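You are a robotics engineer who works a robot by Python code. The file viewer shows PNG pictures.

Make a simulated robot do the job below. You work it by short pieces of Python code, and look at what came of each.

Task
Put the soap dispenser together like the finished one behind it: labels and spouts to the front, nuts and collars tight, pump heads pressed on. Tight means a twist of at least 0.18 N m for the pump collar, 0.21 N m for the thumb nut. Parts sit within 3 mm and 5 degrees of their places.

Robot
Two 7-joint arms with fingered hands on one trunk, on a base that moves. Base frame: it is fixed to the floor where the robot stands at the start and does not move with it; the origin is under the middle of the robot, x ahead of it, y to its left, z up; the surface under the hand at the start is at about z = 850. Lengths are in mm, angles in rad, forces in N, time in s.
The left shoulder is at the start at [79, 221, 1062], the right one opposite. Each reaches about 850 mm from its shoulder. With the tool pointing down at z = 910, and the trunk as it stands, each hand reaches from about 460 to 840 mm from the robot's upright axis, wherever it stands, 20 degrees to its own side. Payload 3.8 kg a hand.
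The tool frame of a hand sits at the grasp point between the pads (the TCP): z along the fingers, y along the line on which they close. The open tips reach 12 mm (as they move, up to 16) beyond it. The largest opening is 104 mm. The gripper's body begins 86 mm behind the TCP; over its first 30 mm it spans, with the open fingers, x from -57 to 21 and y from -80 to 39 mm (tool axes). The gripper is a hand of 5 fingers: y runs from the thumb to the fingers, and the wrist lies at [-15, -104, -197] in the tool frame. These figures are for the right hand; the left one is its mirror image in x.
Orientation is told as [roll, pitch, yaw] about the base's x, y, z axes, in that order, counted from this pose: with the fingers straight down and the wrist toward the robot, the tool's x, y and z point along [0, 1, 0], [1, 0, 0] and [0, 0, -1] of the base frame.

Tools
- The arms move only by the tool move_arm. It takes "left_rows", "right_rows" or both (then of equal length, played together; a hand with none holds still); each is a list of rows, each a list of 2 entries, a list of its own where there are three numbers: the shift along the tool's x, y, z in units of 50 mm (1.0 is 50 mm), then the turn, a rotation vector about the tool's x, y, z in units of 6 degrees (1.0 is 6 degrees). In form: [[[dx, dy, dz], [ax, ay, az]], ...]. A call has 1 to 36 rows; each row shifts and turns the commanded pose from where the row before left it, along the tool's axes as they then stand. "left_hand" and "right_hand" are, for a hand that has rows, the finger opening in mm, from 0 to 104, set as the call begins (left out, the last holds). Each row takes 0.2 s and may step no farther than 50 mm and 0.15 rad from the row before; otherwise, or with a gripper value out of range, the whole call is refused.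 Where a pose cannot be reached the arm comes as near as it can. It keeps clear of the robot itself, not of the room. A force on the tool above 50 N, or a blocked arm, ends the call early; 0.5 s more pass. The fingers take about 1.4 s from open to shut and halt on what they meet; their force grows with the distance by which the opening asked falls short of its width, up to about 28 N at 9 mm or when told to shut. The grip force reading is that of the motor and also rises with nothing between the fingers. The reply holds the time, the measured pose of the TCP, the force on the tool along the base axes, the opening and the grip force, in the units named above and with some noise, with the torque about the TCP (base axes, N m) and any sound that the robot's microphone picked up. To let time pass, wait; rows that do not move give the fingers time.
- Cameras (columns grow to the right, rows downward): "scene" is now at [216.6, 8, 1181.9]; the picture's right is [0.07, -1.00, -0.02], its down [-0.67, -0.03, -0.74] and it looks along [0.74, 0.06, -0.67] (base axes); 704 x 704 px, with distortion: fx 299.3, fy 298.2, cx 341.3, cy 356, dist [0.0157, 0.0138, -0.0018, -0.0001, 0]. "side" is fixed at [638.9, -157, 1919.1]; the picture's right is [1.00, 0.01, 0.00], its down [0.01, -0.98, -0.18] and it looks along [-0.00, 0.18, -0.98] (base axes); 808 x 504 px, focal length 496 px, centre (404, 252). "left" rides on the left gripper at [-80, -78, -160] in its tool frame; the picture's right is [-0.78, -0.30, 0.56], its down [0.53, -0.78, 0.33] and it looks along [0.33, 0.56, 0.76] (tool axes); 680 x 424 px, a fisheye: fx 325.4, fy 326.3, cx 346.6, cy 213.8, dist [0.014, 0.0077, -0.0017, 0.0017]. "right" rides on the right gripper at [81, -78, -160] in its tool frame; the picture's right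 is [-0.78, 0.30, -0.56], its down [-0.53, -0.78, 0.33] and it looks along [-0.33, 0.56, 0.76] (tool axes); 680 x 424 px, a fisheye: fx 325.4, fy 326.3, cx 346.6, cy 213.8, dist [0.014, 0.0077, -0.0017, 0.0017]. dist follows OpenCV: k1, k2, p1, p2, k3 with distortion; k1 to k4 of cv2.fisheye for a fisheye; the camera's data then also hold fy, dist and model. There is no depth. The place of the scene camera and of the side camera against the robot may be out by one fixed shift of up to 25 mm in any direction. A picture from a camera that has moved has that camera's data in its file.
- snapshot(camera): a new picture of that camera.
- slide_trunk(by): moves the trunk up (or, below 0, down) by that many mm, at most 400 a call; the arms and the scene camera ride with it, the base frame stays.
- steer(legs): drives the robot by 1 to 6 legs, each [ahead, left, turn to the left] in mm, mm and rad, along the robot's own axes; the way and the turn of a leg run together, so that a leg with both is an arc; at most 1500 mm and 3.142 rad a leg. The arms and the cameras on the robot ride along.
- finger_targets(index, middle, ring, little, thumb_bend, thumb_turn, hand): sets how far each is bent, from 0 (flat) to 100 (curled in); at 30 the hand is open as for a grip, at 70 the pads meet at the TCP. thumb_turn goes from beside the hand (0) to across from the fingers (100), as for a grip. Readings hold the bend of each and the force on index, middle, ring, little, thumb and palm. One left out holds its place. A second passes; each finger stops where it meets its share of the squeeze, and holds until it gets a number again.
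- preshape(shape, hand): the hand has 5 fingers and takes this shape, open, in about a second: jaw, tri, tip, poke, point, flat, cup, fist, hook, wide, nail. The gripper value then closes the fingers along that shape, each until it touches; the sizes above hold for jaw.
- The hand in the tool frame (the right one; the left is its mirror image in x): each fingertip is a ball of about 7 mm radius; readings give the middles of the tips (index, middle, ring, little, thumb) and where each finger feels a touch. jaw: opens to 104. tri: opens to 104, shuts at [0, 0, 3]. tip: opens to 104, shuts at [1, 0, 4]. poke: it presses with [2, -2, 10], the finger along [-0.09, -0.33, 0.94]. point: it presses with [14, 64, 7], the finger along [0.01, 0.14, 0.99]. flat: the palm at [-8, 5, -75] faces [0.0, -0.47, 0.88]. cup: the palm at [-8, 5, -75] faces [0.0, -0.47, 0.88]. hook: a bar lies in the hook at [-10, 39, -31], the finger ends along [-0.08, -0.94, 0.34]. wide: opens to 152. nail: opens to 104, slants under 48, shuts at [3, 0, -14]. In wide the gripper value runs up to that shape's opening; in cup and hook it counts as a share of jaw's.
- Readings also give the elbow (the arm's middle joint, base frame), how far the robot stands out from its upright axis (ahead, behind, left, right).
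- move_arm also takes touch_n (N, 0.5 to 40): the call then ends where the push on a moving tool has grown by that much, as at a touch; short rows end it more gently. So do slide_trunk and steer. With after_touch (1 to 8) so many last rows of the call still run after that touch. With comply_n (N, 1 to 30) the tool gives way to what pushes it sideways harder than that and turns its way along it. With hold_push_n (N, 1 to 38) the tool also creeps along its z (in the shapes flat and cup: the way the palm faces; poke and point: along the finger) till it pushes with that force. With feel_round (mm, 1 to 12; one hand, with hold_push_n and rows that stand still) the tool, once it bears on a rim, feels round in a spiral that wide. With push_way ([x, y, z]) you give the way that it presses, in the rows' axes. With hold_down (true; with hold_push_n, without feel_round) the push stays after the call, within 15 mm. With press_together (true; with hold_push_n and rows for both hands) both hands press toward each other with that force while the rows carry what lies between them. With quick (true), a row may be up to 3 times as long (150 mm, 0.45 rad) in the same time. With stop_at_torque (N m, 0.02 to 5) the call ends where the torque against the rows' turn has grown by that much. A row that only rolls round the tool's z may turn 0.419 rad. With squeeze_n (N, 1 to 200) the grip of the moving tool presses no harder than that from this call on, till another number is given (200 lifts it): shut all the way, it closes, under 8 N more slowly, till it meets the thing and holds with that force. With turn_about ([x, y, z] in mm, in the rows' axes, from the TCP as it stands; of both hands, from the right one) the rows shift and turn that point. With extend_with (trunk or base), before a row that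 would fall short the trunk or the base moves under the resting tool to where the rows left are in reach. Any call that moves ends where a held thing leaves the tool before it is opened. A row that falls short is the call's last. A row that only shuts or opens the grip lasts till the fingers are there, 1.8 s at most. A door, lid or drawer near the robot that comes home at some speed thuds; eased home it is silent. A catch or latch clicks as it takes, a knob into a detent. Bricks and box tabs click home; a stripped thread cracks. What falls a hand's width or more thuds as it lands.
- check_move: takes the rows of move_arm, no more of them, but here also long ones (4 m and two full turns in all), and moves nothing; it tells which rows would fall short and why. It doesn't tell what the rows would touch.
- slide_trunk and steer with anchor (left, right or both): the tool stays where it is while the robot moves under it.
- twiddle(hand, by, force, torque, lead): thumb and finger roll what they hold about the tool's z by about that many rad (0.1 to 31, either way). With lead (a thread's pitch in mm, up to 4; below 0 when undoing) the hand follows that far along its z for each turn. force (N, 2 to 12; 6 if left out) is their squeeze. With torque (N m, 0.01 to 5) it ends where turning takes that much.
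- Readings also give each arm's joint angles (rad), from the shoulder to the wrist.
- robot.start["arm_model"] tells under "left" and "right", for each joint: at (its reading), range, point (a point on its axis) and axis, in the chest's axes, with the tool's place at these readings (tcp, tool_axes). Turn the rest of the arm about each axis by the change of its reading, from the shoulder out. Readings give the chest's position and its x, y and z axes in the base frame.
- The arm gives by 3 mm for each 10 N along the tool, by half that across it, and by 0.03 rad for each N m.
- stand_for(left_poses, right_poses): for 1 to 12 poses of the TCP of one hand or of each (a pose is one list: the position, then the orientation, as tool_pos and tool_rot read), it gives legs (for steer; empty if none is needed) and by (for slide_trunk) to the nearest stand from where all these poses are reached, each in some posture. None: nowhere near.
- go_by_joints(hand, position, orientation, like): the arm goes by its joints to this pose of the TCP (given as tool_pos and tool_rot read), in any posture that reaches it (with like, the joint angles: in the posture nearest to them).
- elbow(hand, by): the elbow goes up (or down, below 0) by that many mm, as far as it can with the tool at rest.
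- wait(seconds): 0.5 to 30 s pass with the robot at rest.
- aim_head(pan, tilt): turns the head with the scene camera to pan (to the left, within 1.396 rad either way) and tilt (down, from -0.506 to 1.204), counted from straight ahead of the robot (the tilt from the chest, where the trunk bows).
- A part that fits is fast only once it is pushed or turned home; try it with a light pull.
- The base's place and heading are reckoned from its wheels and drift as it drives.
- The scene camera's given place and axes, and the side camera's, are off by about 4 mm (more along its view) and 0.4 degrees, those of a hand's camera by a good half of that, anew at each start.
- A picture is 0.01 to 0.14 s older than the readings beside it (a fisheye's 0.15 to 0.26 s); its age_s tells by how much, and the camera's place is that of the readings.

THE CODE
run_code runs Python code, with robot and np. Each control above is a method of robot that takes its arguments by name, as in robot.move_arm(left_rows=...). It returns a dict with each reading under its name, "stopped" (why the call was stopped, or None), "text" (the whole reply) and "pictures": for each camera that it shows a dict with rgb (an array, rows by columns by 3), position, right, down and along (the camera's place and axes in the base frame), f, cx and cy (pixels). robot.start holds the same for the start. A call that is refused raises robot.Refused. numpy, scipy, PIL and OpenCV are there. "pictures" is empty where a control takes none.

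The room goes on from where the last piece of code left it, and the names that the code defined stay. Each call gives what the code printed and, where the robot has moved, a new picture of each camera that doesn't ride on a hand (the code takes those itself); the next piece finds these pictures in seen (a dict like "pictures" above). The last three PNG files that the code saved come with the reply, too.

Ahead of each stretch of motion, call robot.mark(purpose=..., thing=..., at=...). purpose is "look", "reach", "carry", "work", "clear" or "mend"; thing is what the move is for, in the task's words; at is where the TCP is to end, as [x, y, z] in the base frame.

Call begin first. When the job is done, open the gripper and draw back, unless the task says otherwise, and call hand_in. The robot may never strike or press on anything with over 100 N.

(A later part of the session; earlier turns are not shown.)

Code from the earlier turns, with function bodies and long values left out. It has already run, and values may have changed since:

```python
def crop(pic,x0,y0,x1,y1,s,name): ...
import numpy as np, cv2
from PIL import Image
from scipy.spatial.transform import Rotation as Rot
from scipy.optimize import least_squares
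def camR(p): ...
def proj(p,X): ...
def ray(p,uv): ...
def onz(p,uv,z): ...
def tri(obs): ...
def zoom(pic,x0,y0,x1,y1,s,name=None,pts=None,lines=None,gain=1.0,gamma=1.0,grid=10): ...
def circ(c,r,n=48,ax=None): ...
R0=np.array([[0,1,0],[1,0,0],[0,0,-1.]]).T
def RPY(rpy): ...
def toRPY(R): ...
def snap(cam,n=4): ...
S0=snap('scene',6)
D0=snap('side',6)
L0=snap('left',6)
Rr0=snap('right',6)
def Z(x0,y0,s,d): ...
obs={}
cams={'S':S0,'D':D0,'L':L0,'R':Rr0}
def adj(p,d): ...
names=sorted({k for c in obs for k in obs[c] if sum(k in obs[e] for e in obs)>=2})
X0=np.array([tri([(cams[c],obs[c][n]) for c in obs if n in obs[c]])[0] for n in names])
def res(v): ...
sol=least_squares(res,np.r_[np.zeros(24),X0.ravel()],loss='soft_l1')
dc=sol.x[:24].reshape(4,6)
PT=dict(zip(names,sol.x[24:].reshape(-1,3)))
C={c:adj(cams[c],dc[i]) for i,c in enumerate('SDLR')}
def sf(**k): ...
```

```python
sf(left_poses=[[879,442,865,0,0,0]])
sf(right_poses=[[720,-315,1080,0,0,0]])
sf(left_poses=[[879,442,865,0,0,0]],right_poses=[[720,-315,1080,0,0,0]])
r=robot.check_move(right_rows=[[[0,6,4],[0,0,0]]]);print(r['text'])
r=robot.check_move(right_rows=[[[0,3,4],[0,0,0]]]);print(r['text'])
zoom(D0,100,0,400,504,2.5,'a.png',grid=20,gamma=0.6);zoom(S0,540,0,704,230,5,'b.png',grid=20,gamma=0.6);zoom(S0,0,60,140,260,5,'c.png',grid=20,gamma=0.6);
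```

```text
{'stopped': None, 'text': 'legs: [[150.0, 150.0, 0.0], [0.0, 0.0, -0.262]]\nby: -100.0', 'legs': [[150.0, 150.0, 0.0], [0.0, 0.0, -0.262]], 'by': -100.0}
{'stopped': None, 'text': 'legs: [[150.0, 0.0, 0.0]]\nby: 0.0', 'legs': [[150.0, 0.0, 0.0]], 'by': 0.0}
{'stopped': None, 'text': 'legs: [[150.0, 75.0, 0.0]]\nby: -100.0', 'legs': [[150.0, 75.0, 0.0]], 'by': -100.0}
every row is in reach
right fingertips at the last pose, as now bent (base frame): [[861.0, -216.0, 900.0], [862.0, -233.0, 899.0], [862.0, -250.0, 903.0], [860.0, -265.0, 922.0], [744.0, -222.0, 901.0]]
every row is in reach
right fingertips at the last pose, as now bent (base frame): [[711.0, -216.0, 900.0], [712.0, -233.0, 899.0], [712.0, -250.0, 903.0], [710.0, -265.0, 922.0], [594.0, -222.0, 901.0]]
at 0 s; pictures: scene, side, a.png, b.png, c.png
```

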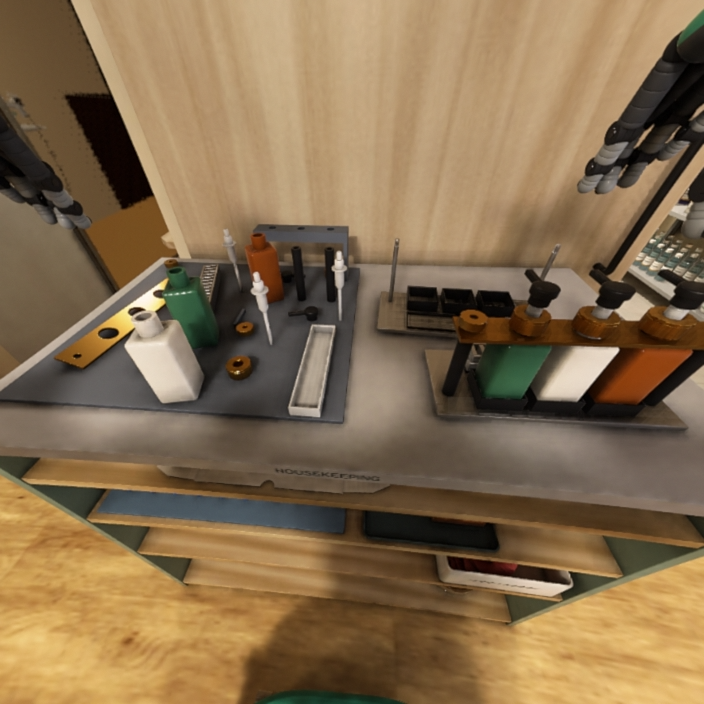

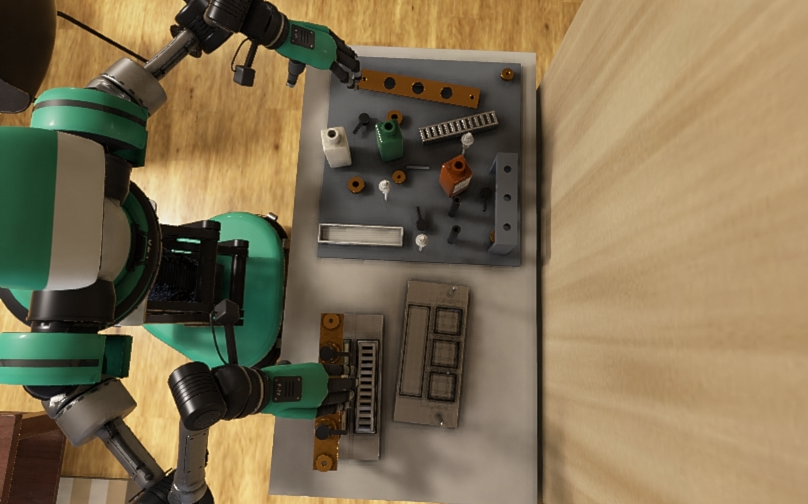

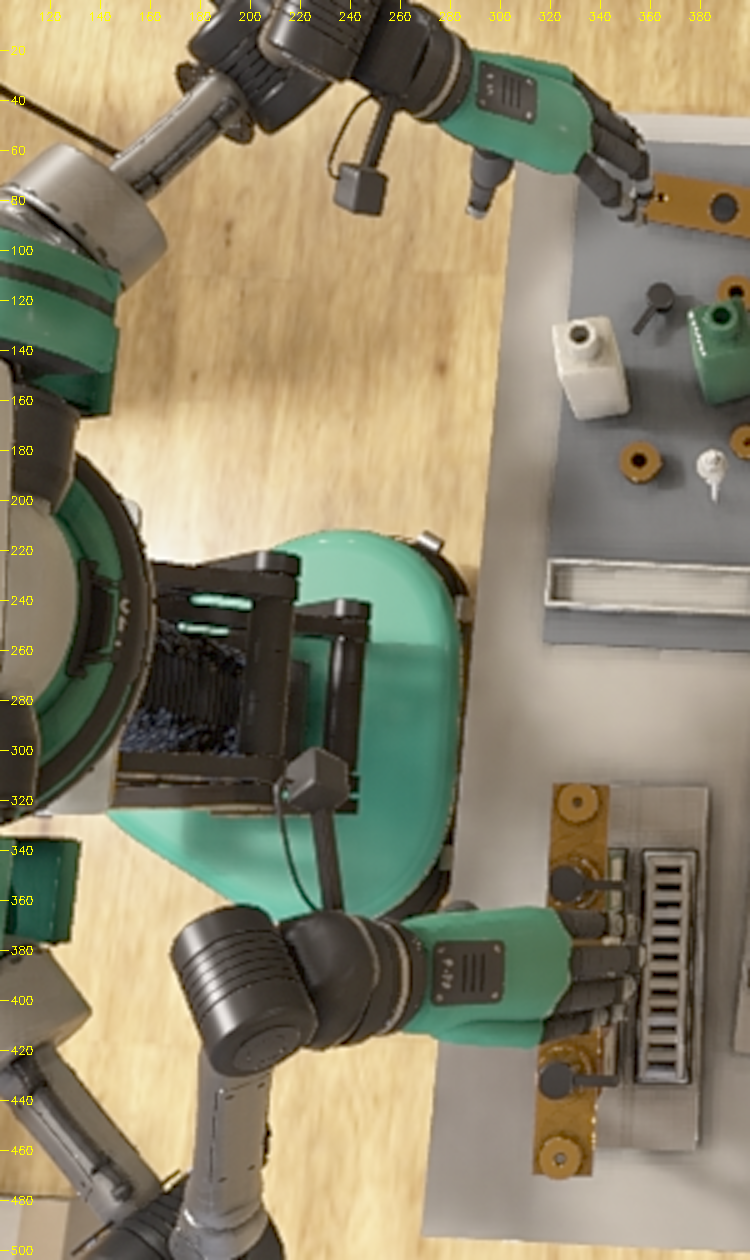

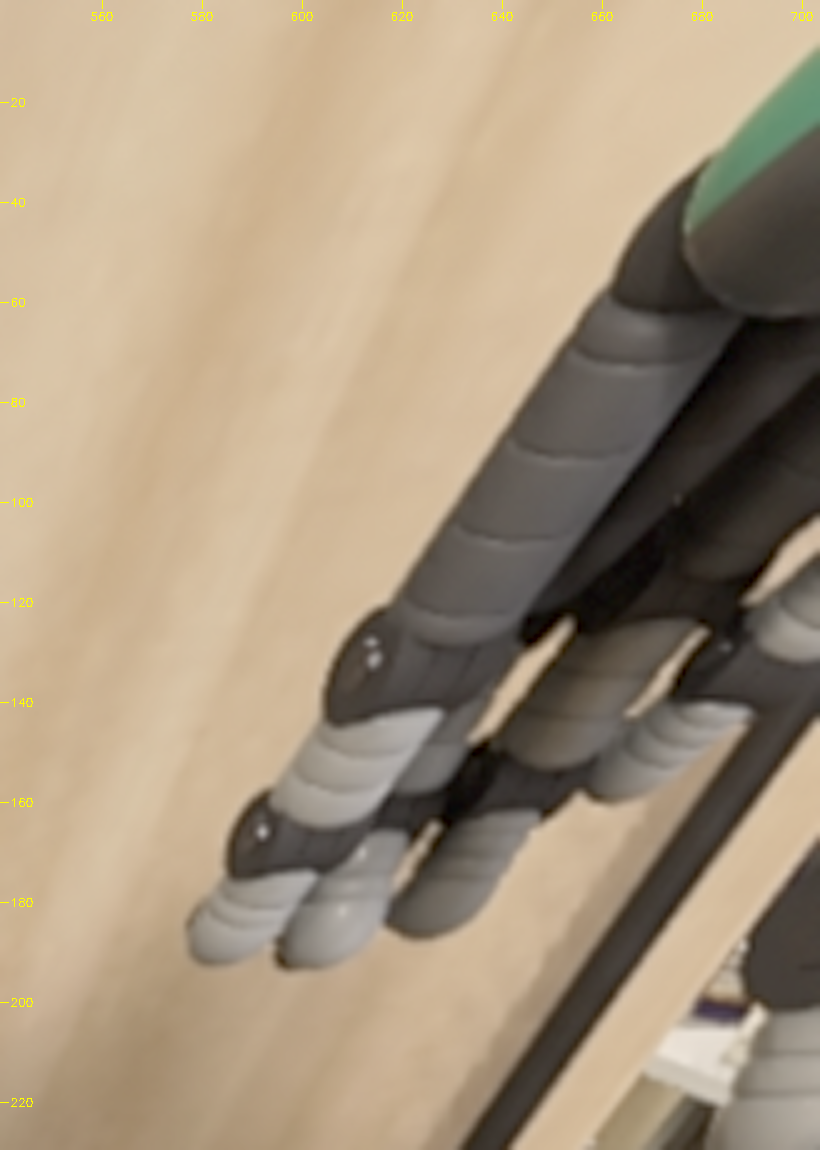

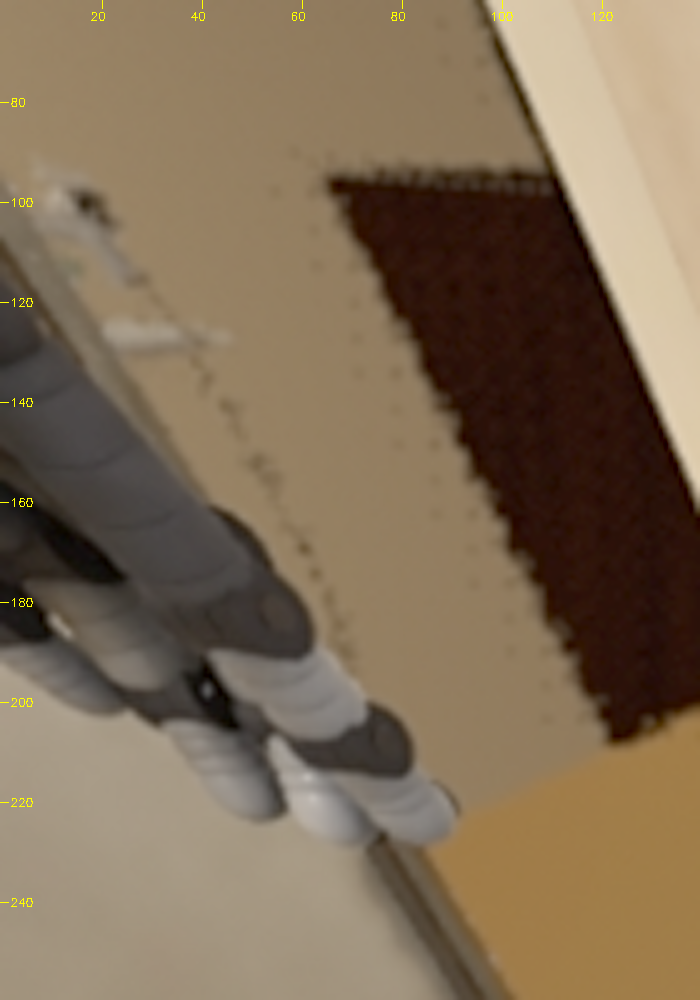

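```python
kin='''
AM=robot.start['arm_model']
def _rot(a,t):
    K=np.array([[0,-a[2],a[1]],[a[2],0,-a[0]],[-a[1],a[0],0]]);return np.eye(3)+np.sin(t)*K+(1-np.cos(t))*K@K
_A={h:dict(at=np.array(m['at']),rg=np.array(m['range']),pt=np.array(m['point']),ax=np.array([np.array(a)/np.linalg.norm(a) for a in m['axis']]),tcp=np.array(m['tcp']),R=np.array(m['tool_axes']).T) for h,m in AM.items()}
def fk(h,q,chest):
    A=_A[h];R=chest[1].copy();t=np.array(chest[0],float);pts=[];axs=[]
    for i in range(7):
        pts.append(R@A['pt'][i]+t);axs.append(R@A['ax'][i])
        Ri=_rot(A['ax'][i],q[i]-A['at'][i]);t=t+R@(A['pt'][i]-Ri@A['pt'][i]);R=R@Ri
    return R@A['tcp']+t,R@A['R'],np.array(pts),np.array(axs)
def chest_of(r):
    M=np.array(r['chest axes']).T;U,S,Vt=np.linalg.svd(M);return (np.array(r['chest position'],float),U@Vt)
def ik(h,p,R,chest,q0,it=80,center=0.02):
    A=_A[h];q=np.array(q0,float);lo=A['rg'][:,0]+.02;hi=A['rg'][:,1]-.02;mid=(lo+hi)/2
    for k in range(it):
        x,Rx,pts,axs=fk(h,q,chest)
        e=np.r_[(p-x)/200,Rot.from_matrix(R@Rx.T).as_rotvec()]
        if np.linalg.norm(e)<1e-3 and k>3: break
        J=np.vstack([np.cross(axs,x-pts).T/200,axs.T])
        act=np.ones(7,bool)
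        for _ in range(3):
            Ja=J*act;Ji=Ja.T@np.linalg.inv(Ja@Ja.T+1e-3*np.eye(6))
            dq=Ji@e+(np.eye(7)-Ji@Ja)@(act*center*(-((q-mid)/(hi-lo)*2)**5)*5)
            bad=((q<=lo+1e-6)&(dq<0))|((q>=hi-1e-6)&(dq>0))
            if not (bad&act).any(): break
            act&=~bad
        m=np.abs(dq).max()
        if m>.3: dq*=.3/m
        q=np.clip(q+dq,lo,hi)
    x,Rx,pts,axs=fk(h,q,chest)
    return q,np.linalg.norm(p-x),np.degrees(np.linalg.norm(Rot.from_matrix(R@Rx.T).as_rotvec()))
def Rz(d): return Rot.from_euler('z',d,degrees=True).as_matrix()
def ori(yaw,pitch=0,roll=0):
    # pitch>0: fingers lean toward the wrist side (hand more upright); roll about the closing line
    return Rz(yaw)@Rot.from_euler('y',pitch,degrees=True).as_matrix()@Rot.from_euler('x',roll,degrees=True).as_matrix()@R0
'''
open('kin.py','w').write(kin);exec(kin)
st=robot.start;ch0=chest_of(st)
for h in('left','right'):
    x,R,pts,axs=fk(h,st[h+'_joint angles'],ch0);print(x,st[h+'_tool_pos'],pts[3],st[h+'_elbow'])
def yawrange(h,p,chest,pitch=0):
    out={}
    for sgn in(1,-1):
        q=np.array(st[h+'_joint angles']);p0=np.array(st[h+'_tool_pos'])+chest[0]-ch0[0]
        for s in np.linspace(0,1,6)[1:]:
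            q,e,a=ik(h,p0+(np.array(p)-p0)*s,ori(0,pitch),chest,q,30)
        for y in range(0,181*sgn,15*sgn):
            q,e,a=ik(h,np.array(p,float),ori(y,pitch),chest,q,60); out[y]=e<1.5 and a<.6
    ok=[y for y in sorted(out) if out[y]]
    return (min(ok),max(ok),len(ok)) if ok else None
T={'tray':(553,57,868),'slot':(673,-186,870),'slA':(751,111,950),'slB':(750,51,950),'rodL_hi':(744,-67,1090),'rodR_hi':(720,-315,1090),'rodR':(720,-315,975),'pkL':(738,-124,1010),'pkM':(732,-191,1010),'pkR':(726,-258,1010),'pkM_hi':(732,-191,1110),'or':(753,177,972),'gr':(611,257,972),'wh':(499,240,972),'p3':(773,241,975),'grate':(790,300,870),'plate':(673,405,866),'nut2':(879,442,862),'col3':(800,58,862),'head3':(823,150,868)}
for b in [(110,0,0),(110,0,100)]:
    ch=(ch0[0]+b,ch0[1]);print(b)
    for n,p in T.items(): print('  ',n,'L',yawrange('left',p,ch),'R',yawrange('right',p,ch))
```

```text
[ 488.37  298.62 1070.36] [490.4, 297.9, 1070.8] [ 238.9   462.37 1011.99] [238.2, 463.0, 1011.8]
[ 501.62 -220.67 1102.58] [502.0, -222.2, 1103.1] [ 280.9  -432.54 1063.07] [279.4, -431.8, 1064.3]
(110, 0, 0)
   tray L (-180, 120, 21) R (-180, 105, 18)
   slot L (-105, 15, 9) R (-180, 30, 15)
   slA L (-105, 105, 15) R (-30, 45, 6)
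   slB L (-105, 90, 14) R (-60, 45, 8)
   rodL_hi L (-75, 30, 8) R (-75, 30, 8)
   rodR_hi L None R (-105, 15, 9)
   rodR L None R (-120, 15, 10)
   pkL L (-75, 30, 8) R (-105, 30, 10)
   pkM L (-60, 0, 5) R (-105, 30, 10)
   pkR L None R (-120, 15, 10)
   pkM_hi L None R (-90, 15, 8)
   or L (-105, 105, 15) R (0, 45, 4)
   gr L (-180, 135, 22) R (15, 60, 4)
   wh L (-180, 120, 17) R (0, 75, 6)
   p3 L (-90, 105, 14) R None
   grate L (-75, 105, 13) R None
   plate L (-135, 165, 21) R None
   nut2 L (15, 30, 2) R None
   col3 L (-75, 60, 10) R (-30, 30, 5)
   head3 L (-75, 75, 11) R None
(110, 0, 100)
   tray L (-180, 105, 19) R (-180, 75, 18)
   slot L (-105, 15, 9) R (-180, 30, 15)
   slA L (-105, 105, 15) R (-30, 45, 6)
   slB L (-105, 90, 14) R (-60, 45, 8)
   rodL_hi L (-90, 45, 10) R (-90, 30, 9)
   rodR_hi L None R (-120, 15, 10)
   rodR L None R (-150, 15, 12)
   pkL L (-90, 30, 9) R (-120, 30, 11)
   pkM L (-75, 0, 6) R (-120, 30, 11)
   pkR L None R (-135, 15, 11)
   pkM_hi L (-60, 0, 5) R (-105, 30, 10)
   or L (-105, 120, 16) R (0, 45, 4)
   gr L (-180, 135, 22) R (0, 60, 5)
   wh L (-180, 105, 14) R (0, 75, 6)
   p3 L (-90, 105, 14) R None
   grate L (-75, 105, 13) R None
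   plate L (-120, 180, 21) R None
   nut2 L None R None
   col3 L (-75, 60, 10) R (-30, 30, 5)
   head3 L (-60, 75, 10) R None
at 0 s; pictures: none, as the robot has not moved
```

```python
def cur(h,r):
    return np.array(r[h+'_tool_pos'],float),RPY(r[h+'_tool_rot'])
def longrows(p0,R_0,wps):
    rows=[]
    for p,R in wps:
        rows.append([list(R_0.T@(np.array(p,float)-p0)/50),list(Rot.from_matrix(R_0.T@R).as_rotvec()/np.radians(6))]);p0=np.array(p,float);R_0=R
    return rows
p0,Rr=cur('left',st)
for z in (870,1090):
  for x in (780,810,840,870,900,940,980):
    r=robot.check_move(left_rows=longrows(p0,Rr,[((x,221,z),ori(0))]));print(x,z,r['text'].split('left fingertips')[0].replace('\n',' | '))
```

```text
780 870 every row is in reach | 
810 870 left hand would fall short: row 1 (row 1: the arm is stretched; short by 3.0 mm and 0.0 rad; the last pose is in reach with the trunk moved by -50.0 mm; with extend_with the robot looks for a place from which the rows are in reach) | 
840 870 left hand would fall short: row 1 (row 1: the arm is stretched; short by 39.0 mm and 0.0 rad; the last pose is in reach with the trunk moved by -100.0 mm; with extend_with the robot looks for a place from which the rows are in reach) | 
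870 870 left hand would fall short: row 1 (row 1: the arm is stretched; short by 74.0 mm and 0.0 rad; no clear posture reaches the last pose from here; it does with the base 100.0 mm ahead and 0.0 to the left and the trunk moved by -150.0; with extend_with the robot looks for a place from which the rows are in reach) | 
900 870 left hand would fall short: row 1 (row 1: the arm is stretched; short by 107.0 mm and 0.0 rad; no clear posture reaches the last pose from here; it does with the base 100.0 mm ahead and 0.0 to the left and the trunk moved by -150.0; with extend_with the robot looks for a place from which the rows are in reach) | 
940 870 left hand would fall short: row 1 (row 1: the arm is stretched; short by 153.0 mm and 0.0 rad; no clear posture reaches the last pose from here; it does with the base 200.0 mm ahead and 0.0 to the left; with extend_with the robot looks for a place from which the rows are in reach) | 
980 870 left hand would fall short: row 1 (row 1: the arm is stretched; short by 195.0 mm and 0.0 rad; no clear posture reaches the last pose from here; it does with the base 200.0 mm ahead and 0.0 to the left and the trunk moved by -150.0; with extend_with the robot looks for a place from which the rows are in reach) | 
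780 1090 left hand would fall short: row 1 (row 1: the arm is stretched; short by 16.0 mm and 0.0 rad; no clear posture reaches the last pose from here; it does with the base 100.0 mm ahead and 0.0 to the left; it does with the tool turned by [0.367, -0.367, 0.0] rad about the base axes; with extend_with the robot looks for a place from which the rows are in reach) | 
810 1090 left hand would fall short: row 1 (row 1: the arm is stretched; short by 46.0 mm and 0.0 rad; no clear posture reaches the last pose from here; it does with the base 100.0 mm ahead and 0.0 to the left; it does with the tool turned by [0.0, -0.524, 0.0] rad about the base axes; with extend_with the robot looks for a place from which the rows are in reach) | 
840 1090 left hand would fall short: row 1 (row 1: the arm is stretched; short by 76.0 mm and 0.0 rad; no clear posture reaches the last pose from here; it does with the base 200.0 mm ahead and 0.0 to the left; with extend_with the robot looks for a place from which the rows are in reach) | 
870 1090 left hand would fall short: row 1 (row 1: the arm is stretched; short by 105.0 mm and 0.0 rad; no clear posture reaches the last pose from here; it does with the base 200.0 mm ahead and 0.0 to the left; with extend_with the robot looks for a place from which the rows are in reach) | 
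900 1090 left hand would fall short: row 1 (row 1: the arm is stretched; short by 137.0 mm and 0.0 rad; no clear posture reaches the last pose from here; it does with the base 200.0 mm ahead and 0.0 to the left; with extend_with the robot looks for a place from which the rows are in reach) | 
940 1090 left hand would fall short: row 1 (row 1: the arm is stretched; short by 177.0 mm and 0.0 rad; no clear posture reaches the last pose from here; it does with the base 300.0 mm ahead and 0.0 to the left; with extend_with the robot looks for a place from which the rows are in reach) | 
980 1090 left hand would fall short: row 1 (row 1: the arm is stretched; short by 215.0 mm and 0.0 rad; no clear posture reaches the last pose from here; it does with the base 300.0 mm ahead and 0.0 to the left; with extend_with the robot looks for a place from which the rows are in reach) |
at 0 s; pictures: scene, side
```

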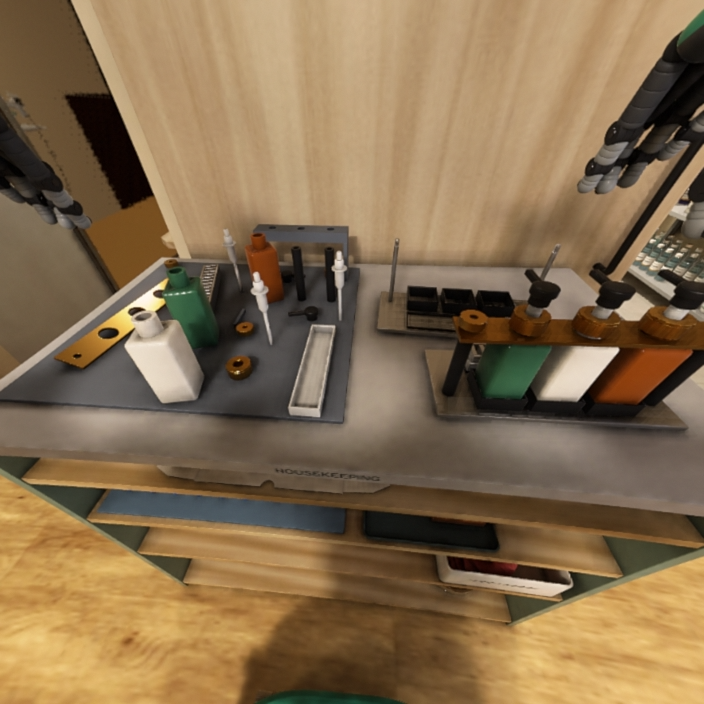

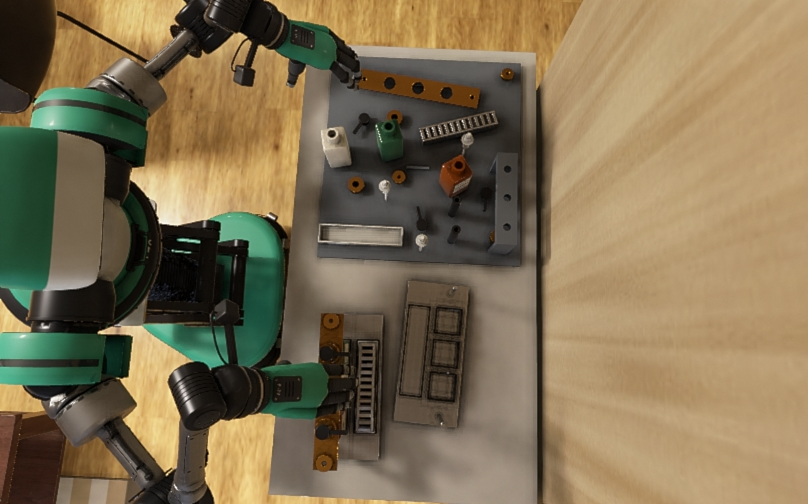

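```python
lib2='''
def rect(p,c,w,h,s=6,yaw=0,name=None,gamma=0.7,gain=1.0,grid=10,U=None,V=None,lines=None):
    # plane view centred on c; picture right = -y turned by yaw, picture up = +x turned by yaw (or the given U right, V up); labels are offsets (right, up)
    c=np.array(c,float)
    if U is None: U=Rz(yaw)@[0,-1.,0];V=Rz(yaw)@[1.,0,0]
    U=np.array(U,float);V=np.array(V,float)
    a=(np.arange(int(w*s))+.5)/s-w/2;b=h/2-(np.arange(int(h*s))+.5)/s
    X=c+a[None,:,None]*U+b[:,None,None]*V
    uv=proj(p,X.reshape(-1,3)).reshape(len(b),len(a),2).astype(np.float32)
    im=cv2.remap(p['rgb'].astype(np.float32)/255,uv[...,0],uv[...,1],cv2.INTER_CUBIC)
    im=(np.clip(np.clip(im,0,1)**gamma*gain,0,1)*255).astype(np.uint8).copy()
    if grid:
        for k in range(-int(w/2//grid),int(w/2//grid)+1):
            x=int((k*grid+w/2)*s);cv2.line(im,(x,0),(x,8),(255,255,0),1);cv2.putText(im,str(k*grid),(x-10,20),0,.36,(255,255,0),1)
            for j in range(-int(h/2//grid),int(h/2//grid)+1):
                y=int((h/2-j*grid)*s);cv2.circle(im,(x,y),1 if (k or j) else 3,(255,0,255),-1 if (k or j) else 1)
        for j in range(-int(h/2//grid),int(h/2//grid)+1):
            y=int((h/2-j*grid)*s);cv2.line(im,(0,y),(8,y),(255,255,0),1);cv2.putText(im,str(j*grid),(10,y+4),0,.36,(255,255,0),1)
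    if lines is not None:
        for L in lines:
            cv2.polylines(im,[np.array([[((q[0]+w/2)*s-.5)*16,((h/2-q[1])*s-.5)*16] for q in L],np.int32)],False,(0,255,255),1,cv2.LINE_AA,4)
    if name: Image.fromarray(im).save(name)
    return im
def save(name,ims,axis=0):
    n=max(i.shape[1-axis] for i in ims)
    ims=[np.pad(i,((0,n-i.shape[0] if axis==1 else 4),(0,n-i.shape[1] if axis==0 else 4),(0,0))) for i in ims]
    Image.fromarray(np.concatenate(ims,axis)).save(name)
'''
open('lib2.py','w').write(lib2);exec(lib2)
BC=np.array([732.2,-191.,0]);BY=-5.5
save('a.png',[rect(C['R'],BC+[-20,0,858],300,140,4.5,BY,gamma=.5),rect(C['R'],BC+[0,0,878.5],300,90,4.5,BY,gamma=.5)])
save('b.png',[rect(C['D'],(553,57,870),220,70,6,88.2),rect(C['L'],(553,57,870),220,70,6,88.2),rect(C['R'],(553,57,870),220,70,6,88.2)])
save('c.png',[zoom(Rr0,20,0,100,50,8,gamma=.6),zoom(S0,190,255,240,320,8,gamma=.5),zoom(S0,440,330,510,410,8,gamma=.6)],1)
```

```text
at 0 s; pictures: a.png, b.png, c.png
```

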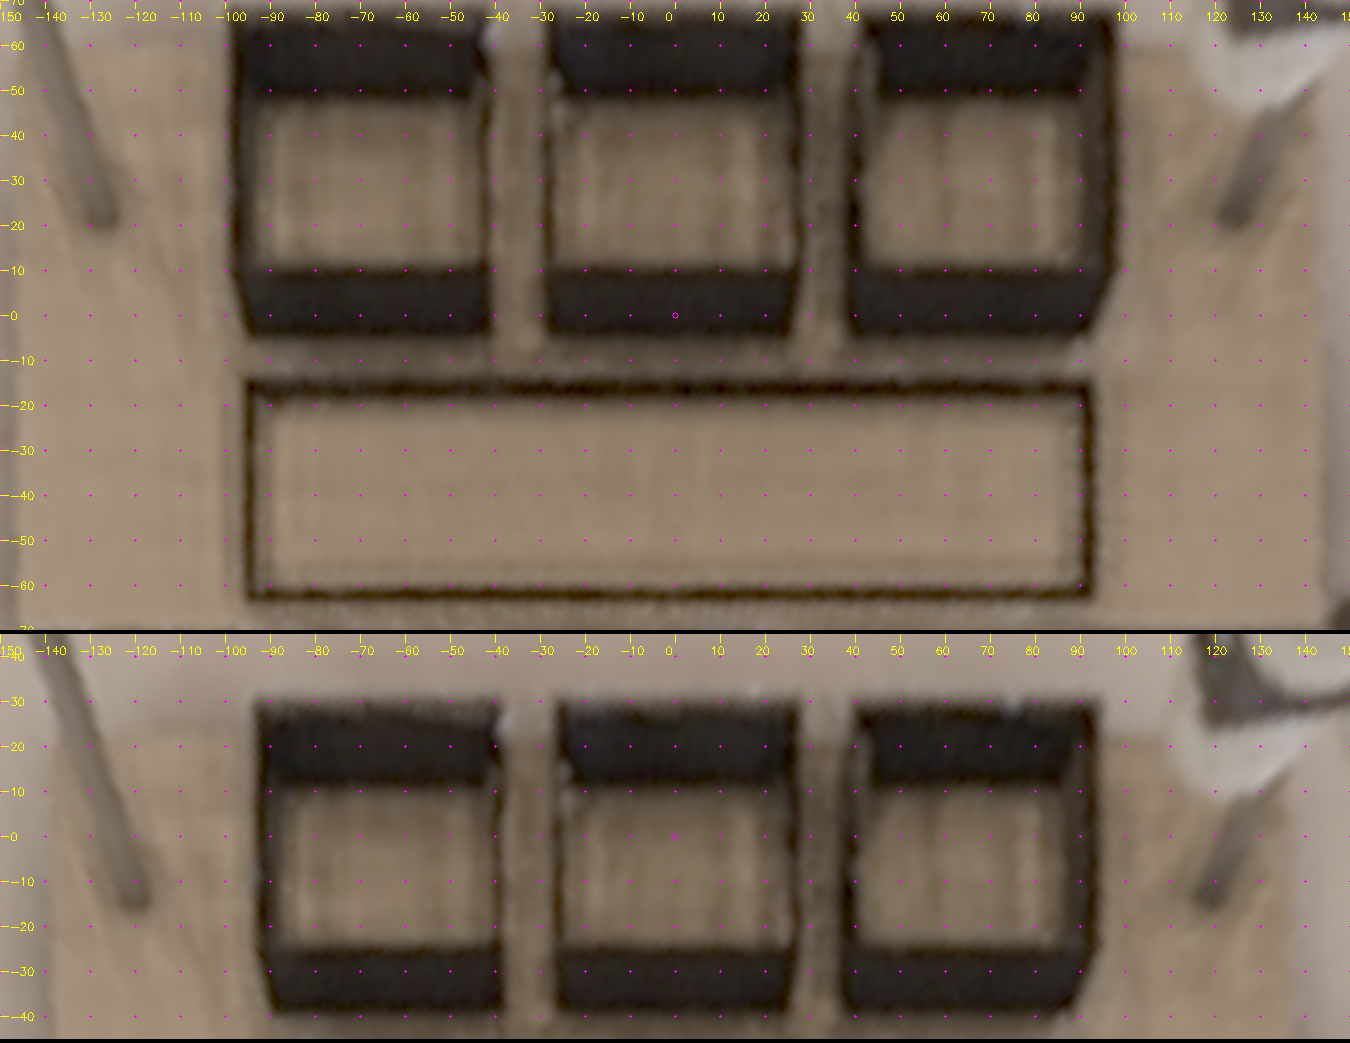

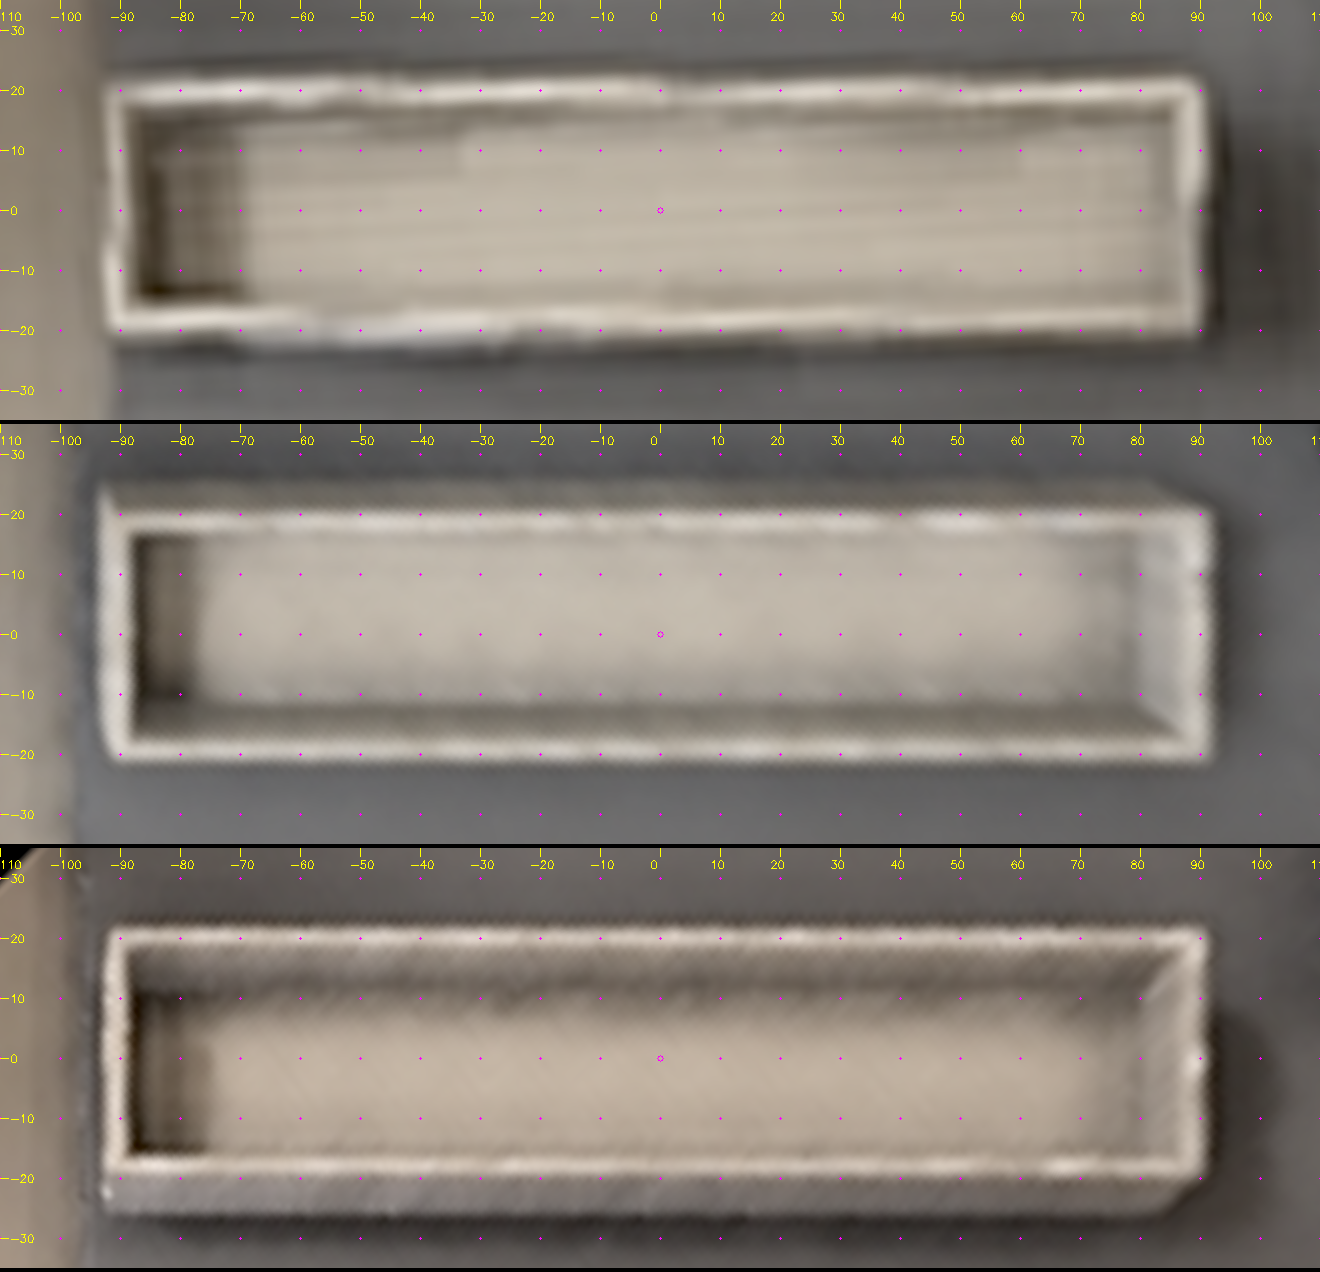

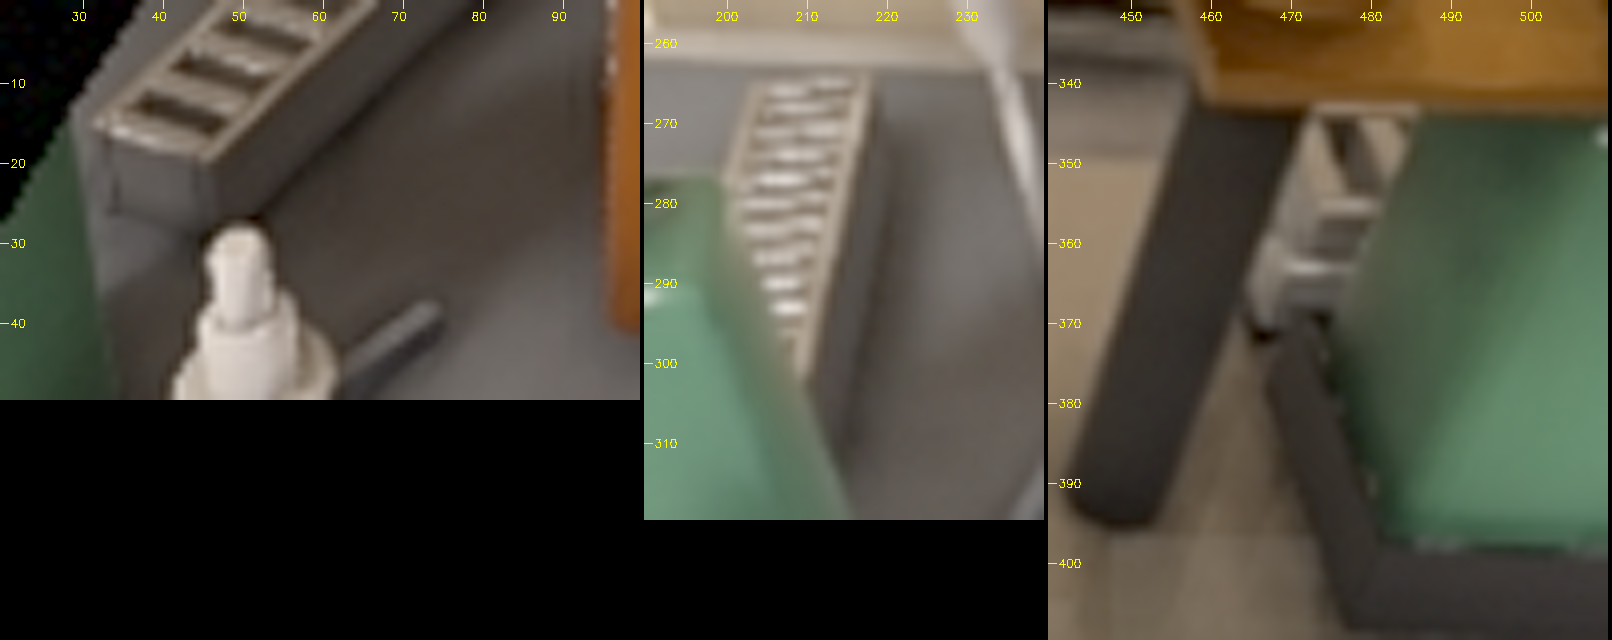

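```python
for z in (1100,1200):
  for x in (680,700,720,740,760,780):
    r=robot.stand_for(left_poses=[[x,221,z,0,0,0]]);print(x,z,r['legs'],r['by'])
ch=(ch0[0]+[110,0,0],ch0[1])
def track(h,wps,chest,q,n=8):
    x,R,_,_=fk(h,q,chest);out=[]
    for p,Rt in wps:
        rv=Rot.from_matrix(R.T@Rt).as_rotvec()
        for s in np.linspace(0,1,n+1)[1:]:
            q,e,a=ik(h,x+(np.array(p)-x)*s,R@Rot.from_rotvec(rv*s).as_matrix(),chest,q,40)
        x,R=np.array(p,float),Rt
        pts=fk(h,q,chest)[2];print(h,p,'q',q,'err %.1f %.1f'%(e,a),'elbow',pts[3].round(),'wrist',pts[5].round())
    return q
track('left',[((520,38,1050),ori(88)),((520,38,868),ori(88)),((655,-150,1020),ori(-5.5)),((655,-150,872),ori(-5.5))],ch,np.array(st['left_joint angles']))
track('right',[((510,38,1050),ori(88)),((510,38,868),ori(88)),((655,-140,1020),ori(-5.5)),((655,-140,872),ori(-5.5))],ch,np.array(st['right_joint angles']));
```

```text
680 1100 [[75.0, 0.0, 0.0]] 0.0
700 1100 [[75.0, 0.0, 0.0]] 0.0
720 1100 [[150.0, 0.0, 0.0]] 0.0
740 1100 [[150.0, 0.0, 0.0]] 0.0
760 1100 [[150.0, 0.0, 0.0]] 0.0
780 1100 [[150.0, 0.0, 0.0]] 100.0
680 1200 [[150.0, 0.0, 0.0]] 0.0
700 1200 [[150.0, 0.0, 0.0]] 0.0
720 1200 [[150.0, 0.0, 0.0]] 100.0
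740 1200 [[150.0, 0.0, 0.0]] 100.0
760 1200 [[150.0, 0.0, 0.0]] 200.0
780 1200 [[150.0, 0.0, 0.0], [0.0, 0.0, -0.262]] 100.0
left (520, 38, 1050) q [ 2.72  0.14 -1.95  1.65  2.23 -1.98  2.74] err 0.0 0.0 elbow [ 377.  237. 1286.] wrist [ 501.  -66. 1247.]
left (520, 38, 868) q [ 2.47  0.05 -2.13  1.83  2.06 -1.64  2.97] err 0.0 0.0 elbow [ 430.  212. 1228.] wrist [ 501.  -66. 1065.]
left (655, -150, 1020) q [ 2.3  -0.02 -1.67  1.32  1.45 -1.39  1.28] err 0.0 0.0 elbow [ 447.  186. 1195.] wrist [ 553. -125. 1217.]
left (655, -150, 872) q [ 1.99  0.   -1.73  1.45  1.12 -1.32  1.46] err 0.0 0.0 elbow [ 477.  193. 1108.] wrist [ 552. -125. 1069.]
right (510, 38, 1050) q [ 1.35  0.37 -0.51  1.94 -1.6   1.77 -2.98] err 48.2 21.9 elbow [ 448. -313.  962.] wrist [ 547. -135. 1220.]
right (510, 38, 868) q [ 1.96  0.75 -1.69  2.2  -1.69  0.85 -2.98] err 16.1 13.0 elbow [ 420. -397. 1093.] wrist [ 491.  -76. 1068.]
right (655, -140, 1020) q [ 2.22  0.85 -1.57  1.94 -1.81  1.51 -1.97] err 0.0 0.0 elbow [ 385. -421. 1146.] wrist [ 550. -145. 1217.]
right (655, -140, 872) q [ 1.97  0.91 -1.72  2.07 -2.13  1.32 -1.79] err 0.0 0.0 elbow [ 390. -432. 1090.] wrist [ 550. -145. 1069.]
at 0 s; pictures: scene, side
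```

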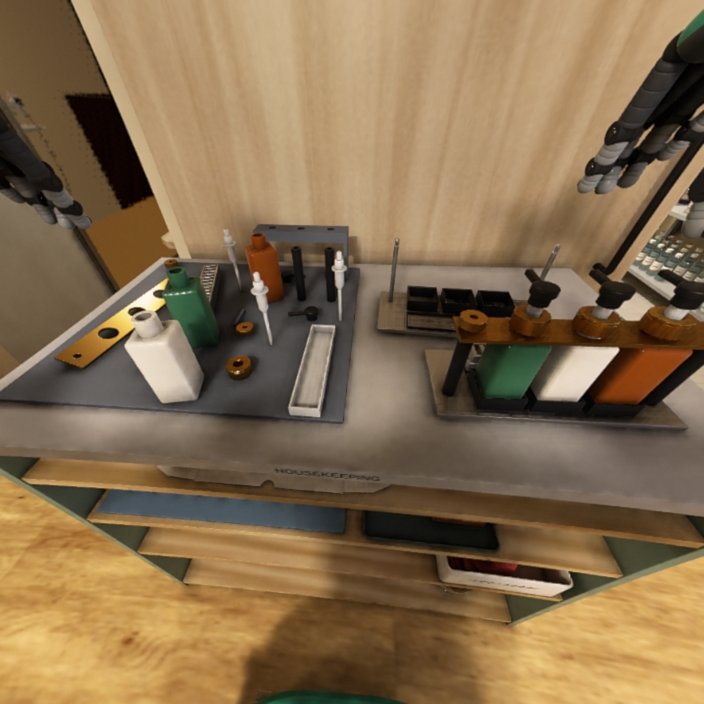

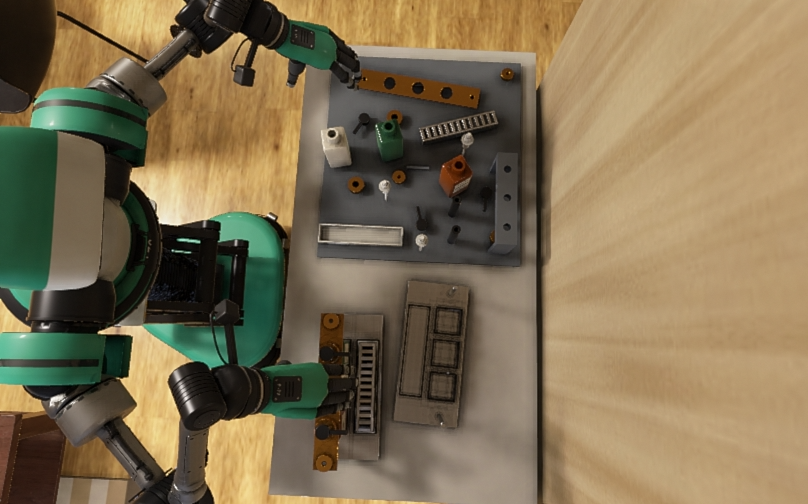

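```python
print('foot',onz(C['S'],(183,585),0),onz(C['S'],(512,626),0))
g=Z(310,50,6,dict(nl=(653,470),fl=(1108,362),fr=(1132,438),nr=(676,546)))
gl=Z(260,100,4,dict(fl=(272,103),fr=(323,45)))
gr=Z(20,0,8,dict(nl=(92,124),nr=(210,162),nrb=(213,232)))
for k in('fl','fr'): print(k,tri([(C['D'],g[k]),(C['L'],gl[k])]))
for k in('nl','nr'): print(k,tri([(C['D'],g[k]),(C['R'],gr[k])]))
sp=Z(130,170,4,dict(s1=(594,226),s2=(837,381),h2=(771,543)));sd=Z(300,270,6,dict(s1=(298,506),s3=(284,975),h3=(136,972)));ss=Z(370,225,6,dict(s1=(958,268)))
print('spout1',tri([(C['R'],sp['s1']),(C['D'],sd['s1']),(C['S'],ss['s1'])]))
print(onz(C['R'],sp['s2'],1019),onz(C['R'],sp['h2'],1021),onz(C['D'],sd['s3'],1019),onz(C['D'],sd['h3'],1021))
save('a.png',[rect(C['D'],(760,300,880),220,70,6,103),rect(C['L'],(760,300,880),220,70,6,103)])
save('b.png',[rect(C['D'],(673,405,866),320,70,4,80.5),rect(C['L'],(673,405,866),320,70,4,80.5),rect(C['S'],(673,405,866),320,70,4,80.5)])
save('c.png',[rect(C['D'],(498.6,239.5,958),80,80,5,0),rect(C['D'],(611.5,257,958),80,80,5,0),rect(C['D'],(753.3,177.3,958),80,80,5,0)],1)
```

```text
foot [422.81 520.47   0.  ] [ 390.77 -470.85    0.  ]
fl (array([846.94, 347.43, 875.56]), [array([-0. ,  0.1]), array([-0.1,  0. ])])
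fr (array([854.79, 315.37, 877.31]), [array([-0.1,  0.4]), array([-0.5,  0.1])])
nl (array([676.47, 299.48, 879.42]), [array([0.2, 0.2]), array([-0.4, -0. ])])
nr (array([685.31, 269.74, 878.96]), [array([0.2, 0.3]), array([-0.4, -0.1])])
spout1 (array([ 552.66, -193.09, 1019.34]), [array([0.2, 0.3]), array([-0.1,  0.1]), array([-0.6, -0.1])])
[ 552.15 -259.11 1019.  ] [ 509.72 -256.38 1021.  ] [ 553.15 -325.3  1019.  ] [ 510.79 -324.69 1021.  ]
at 0 s; pictures: a.png, b.png, c.png
```

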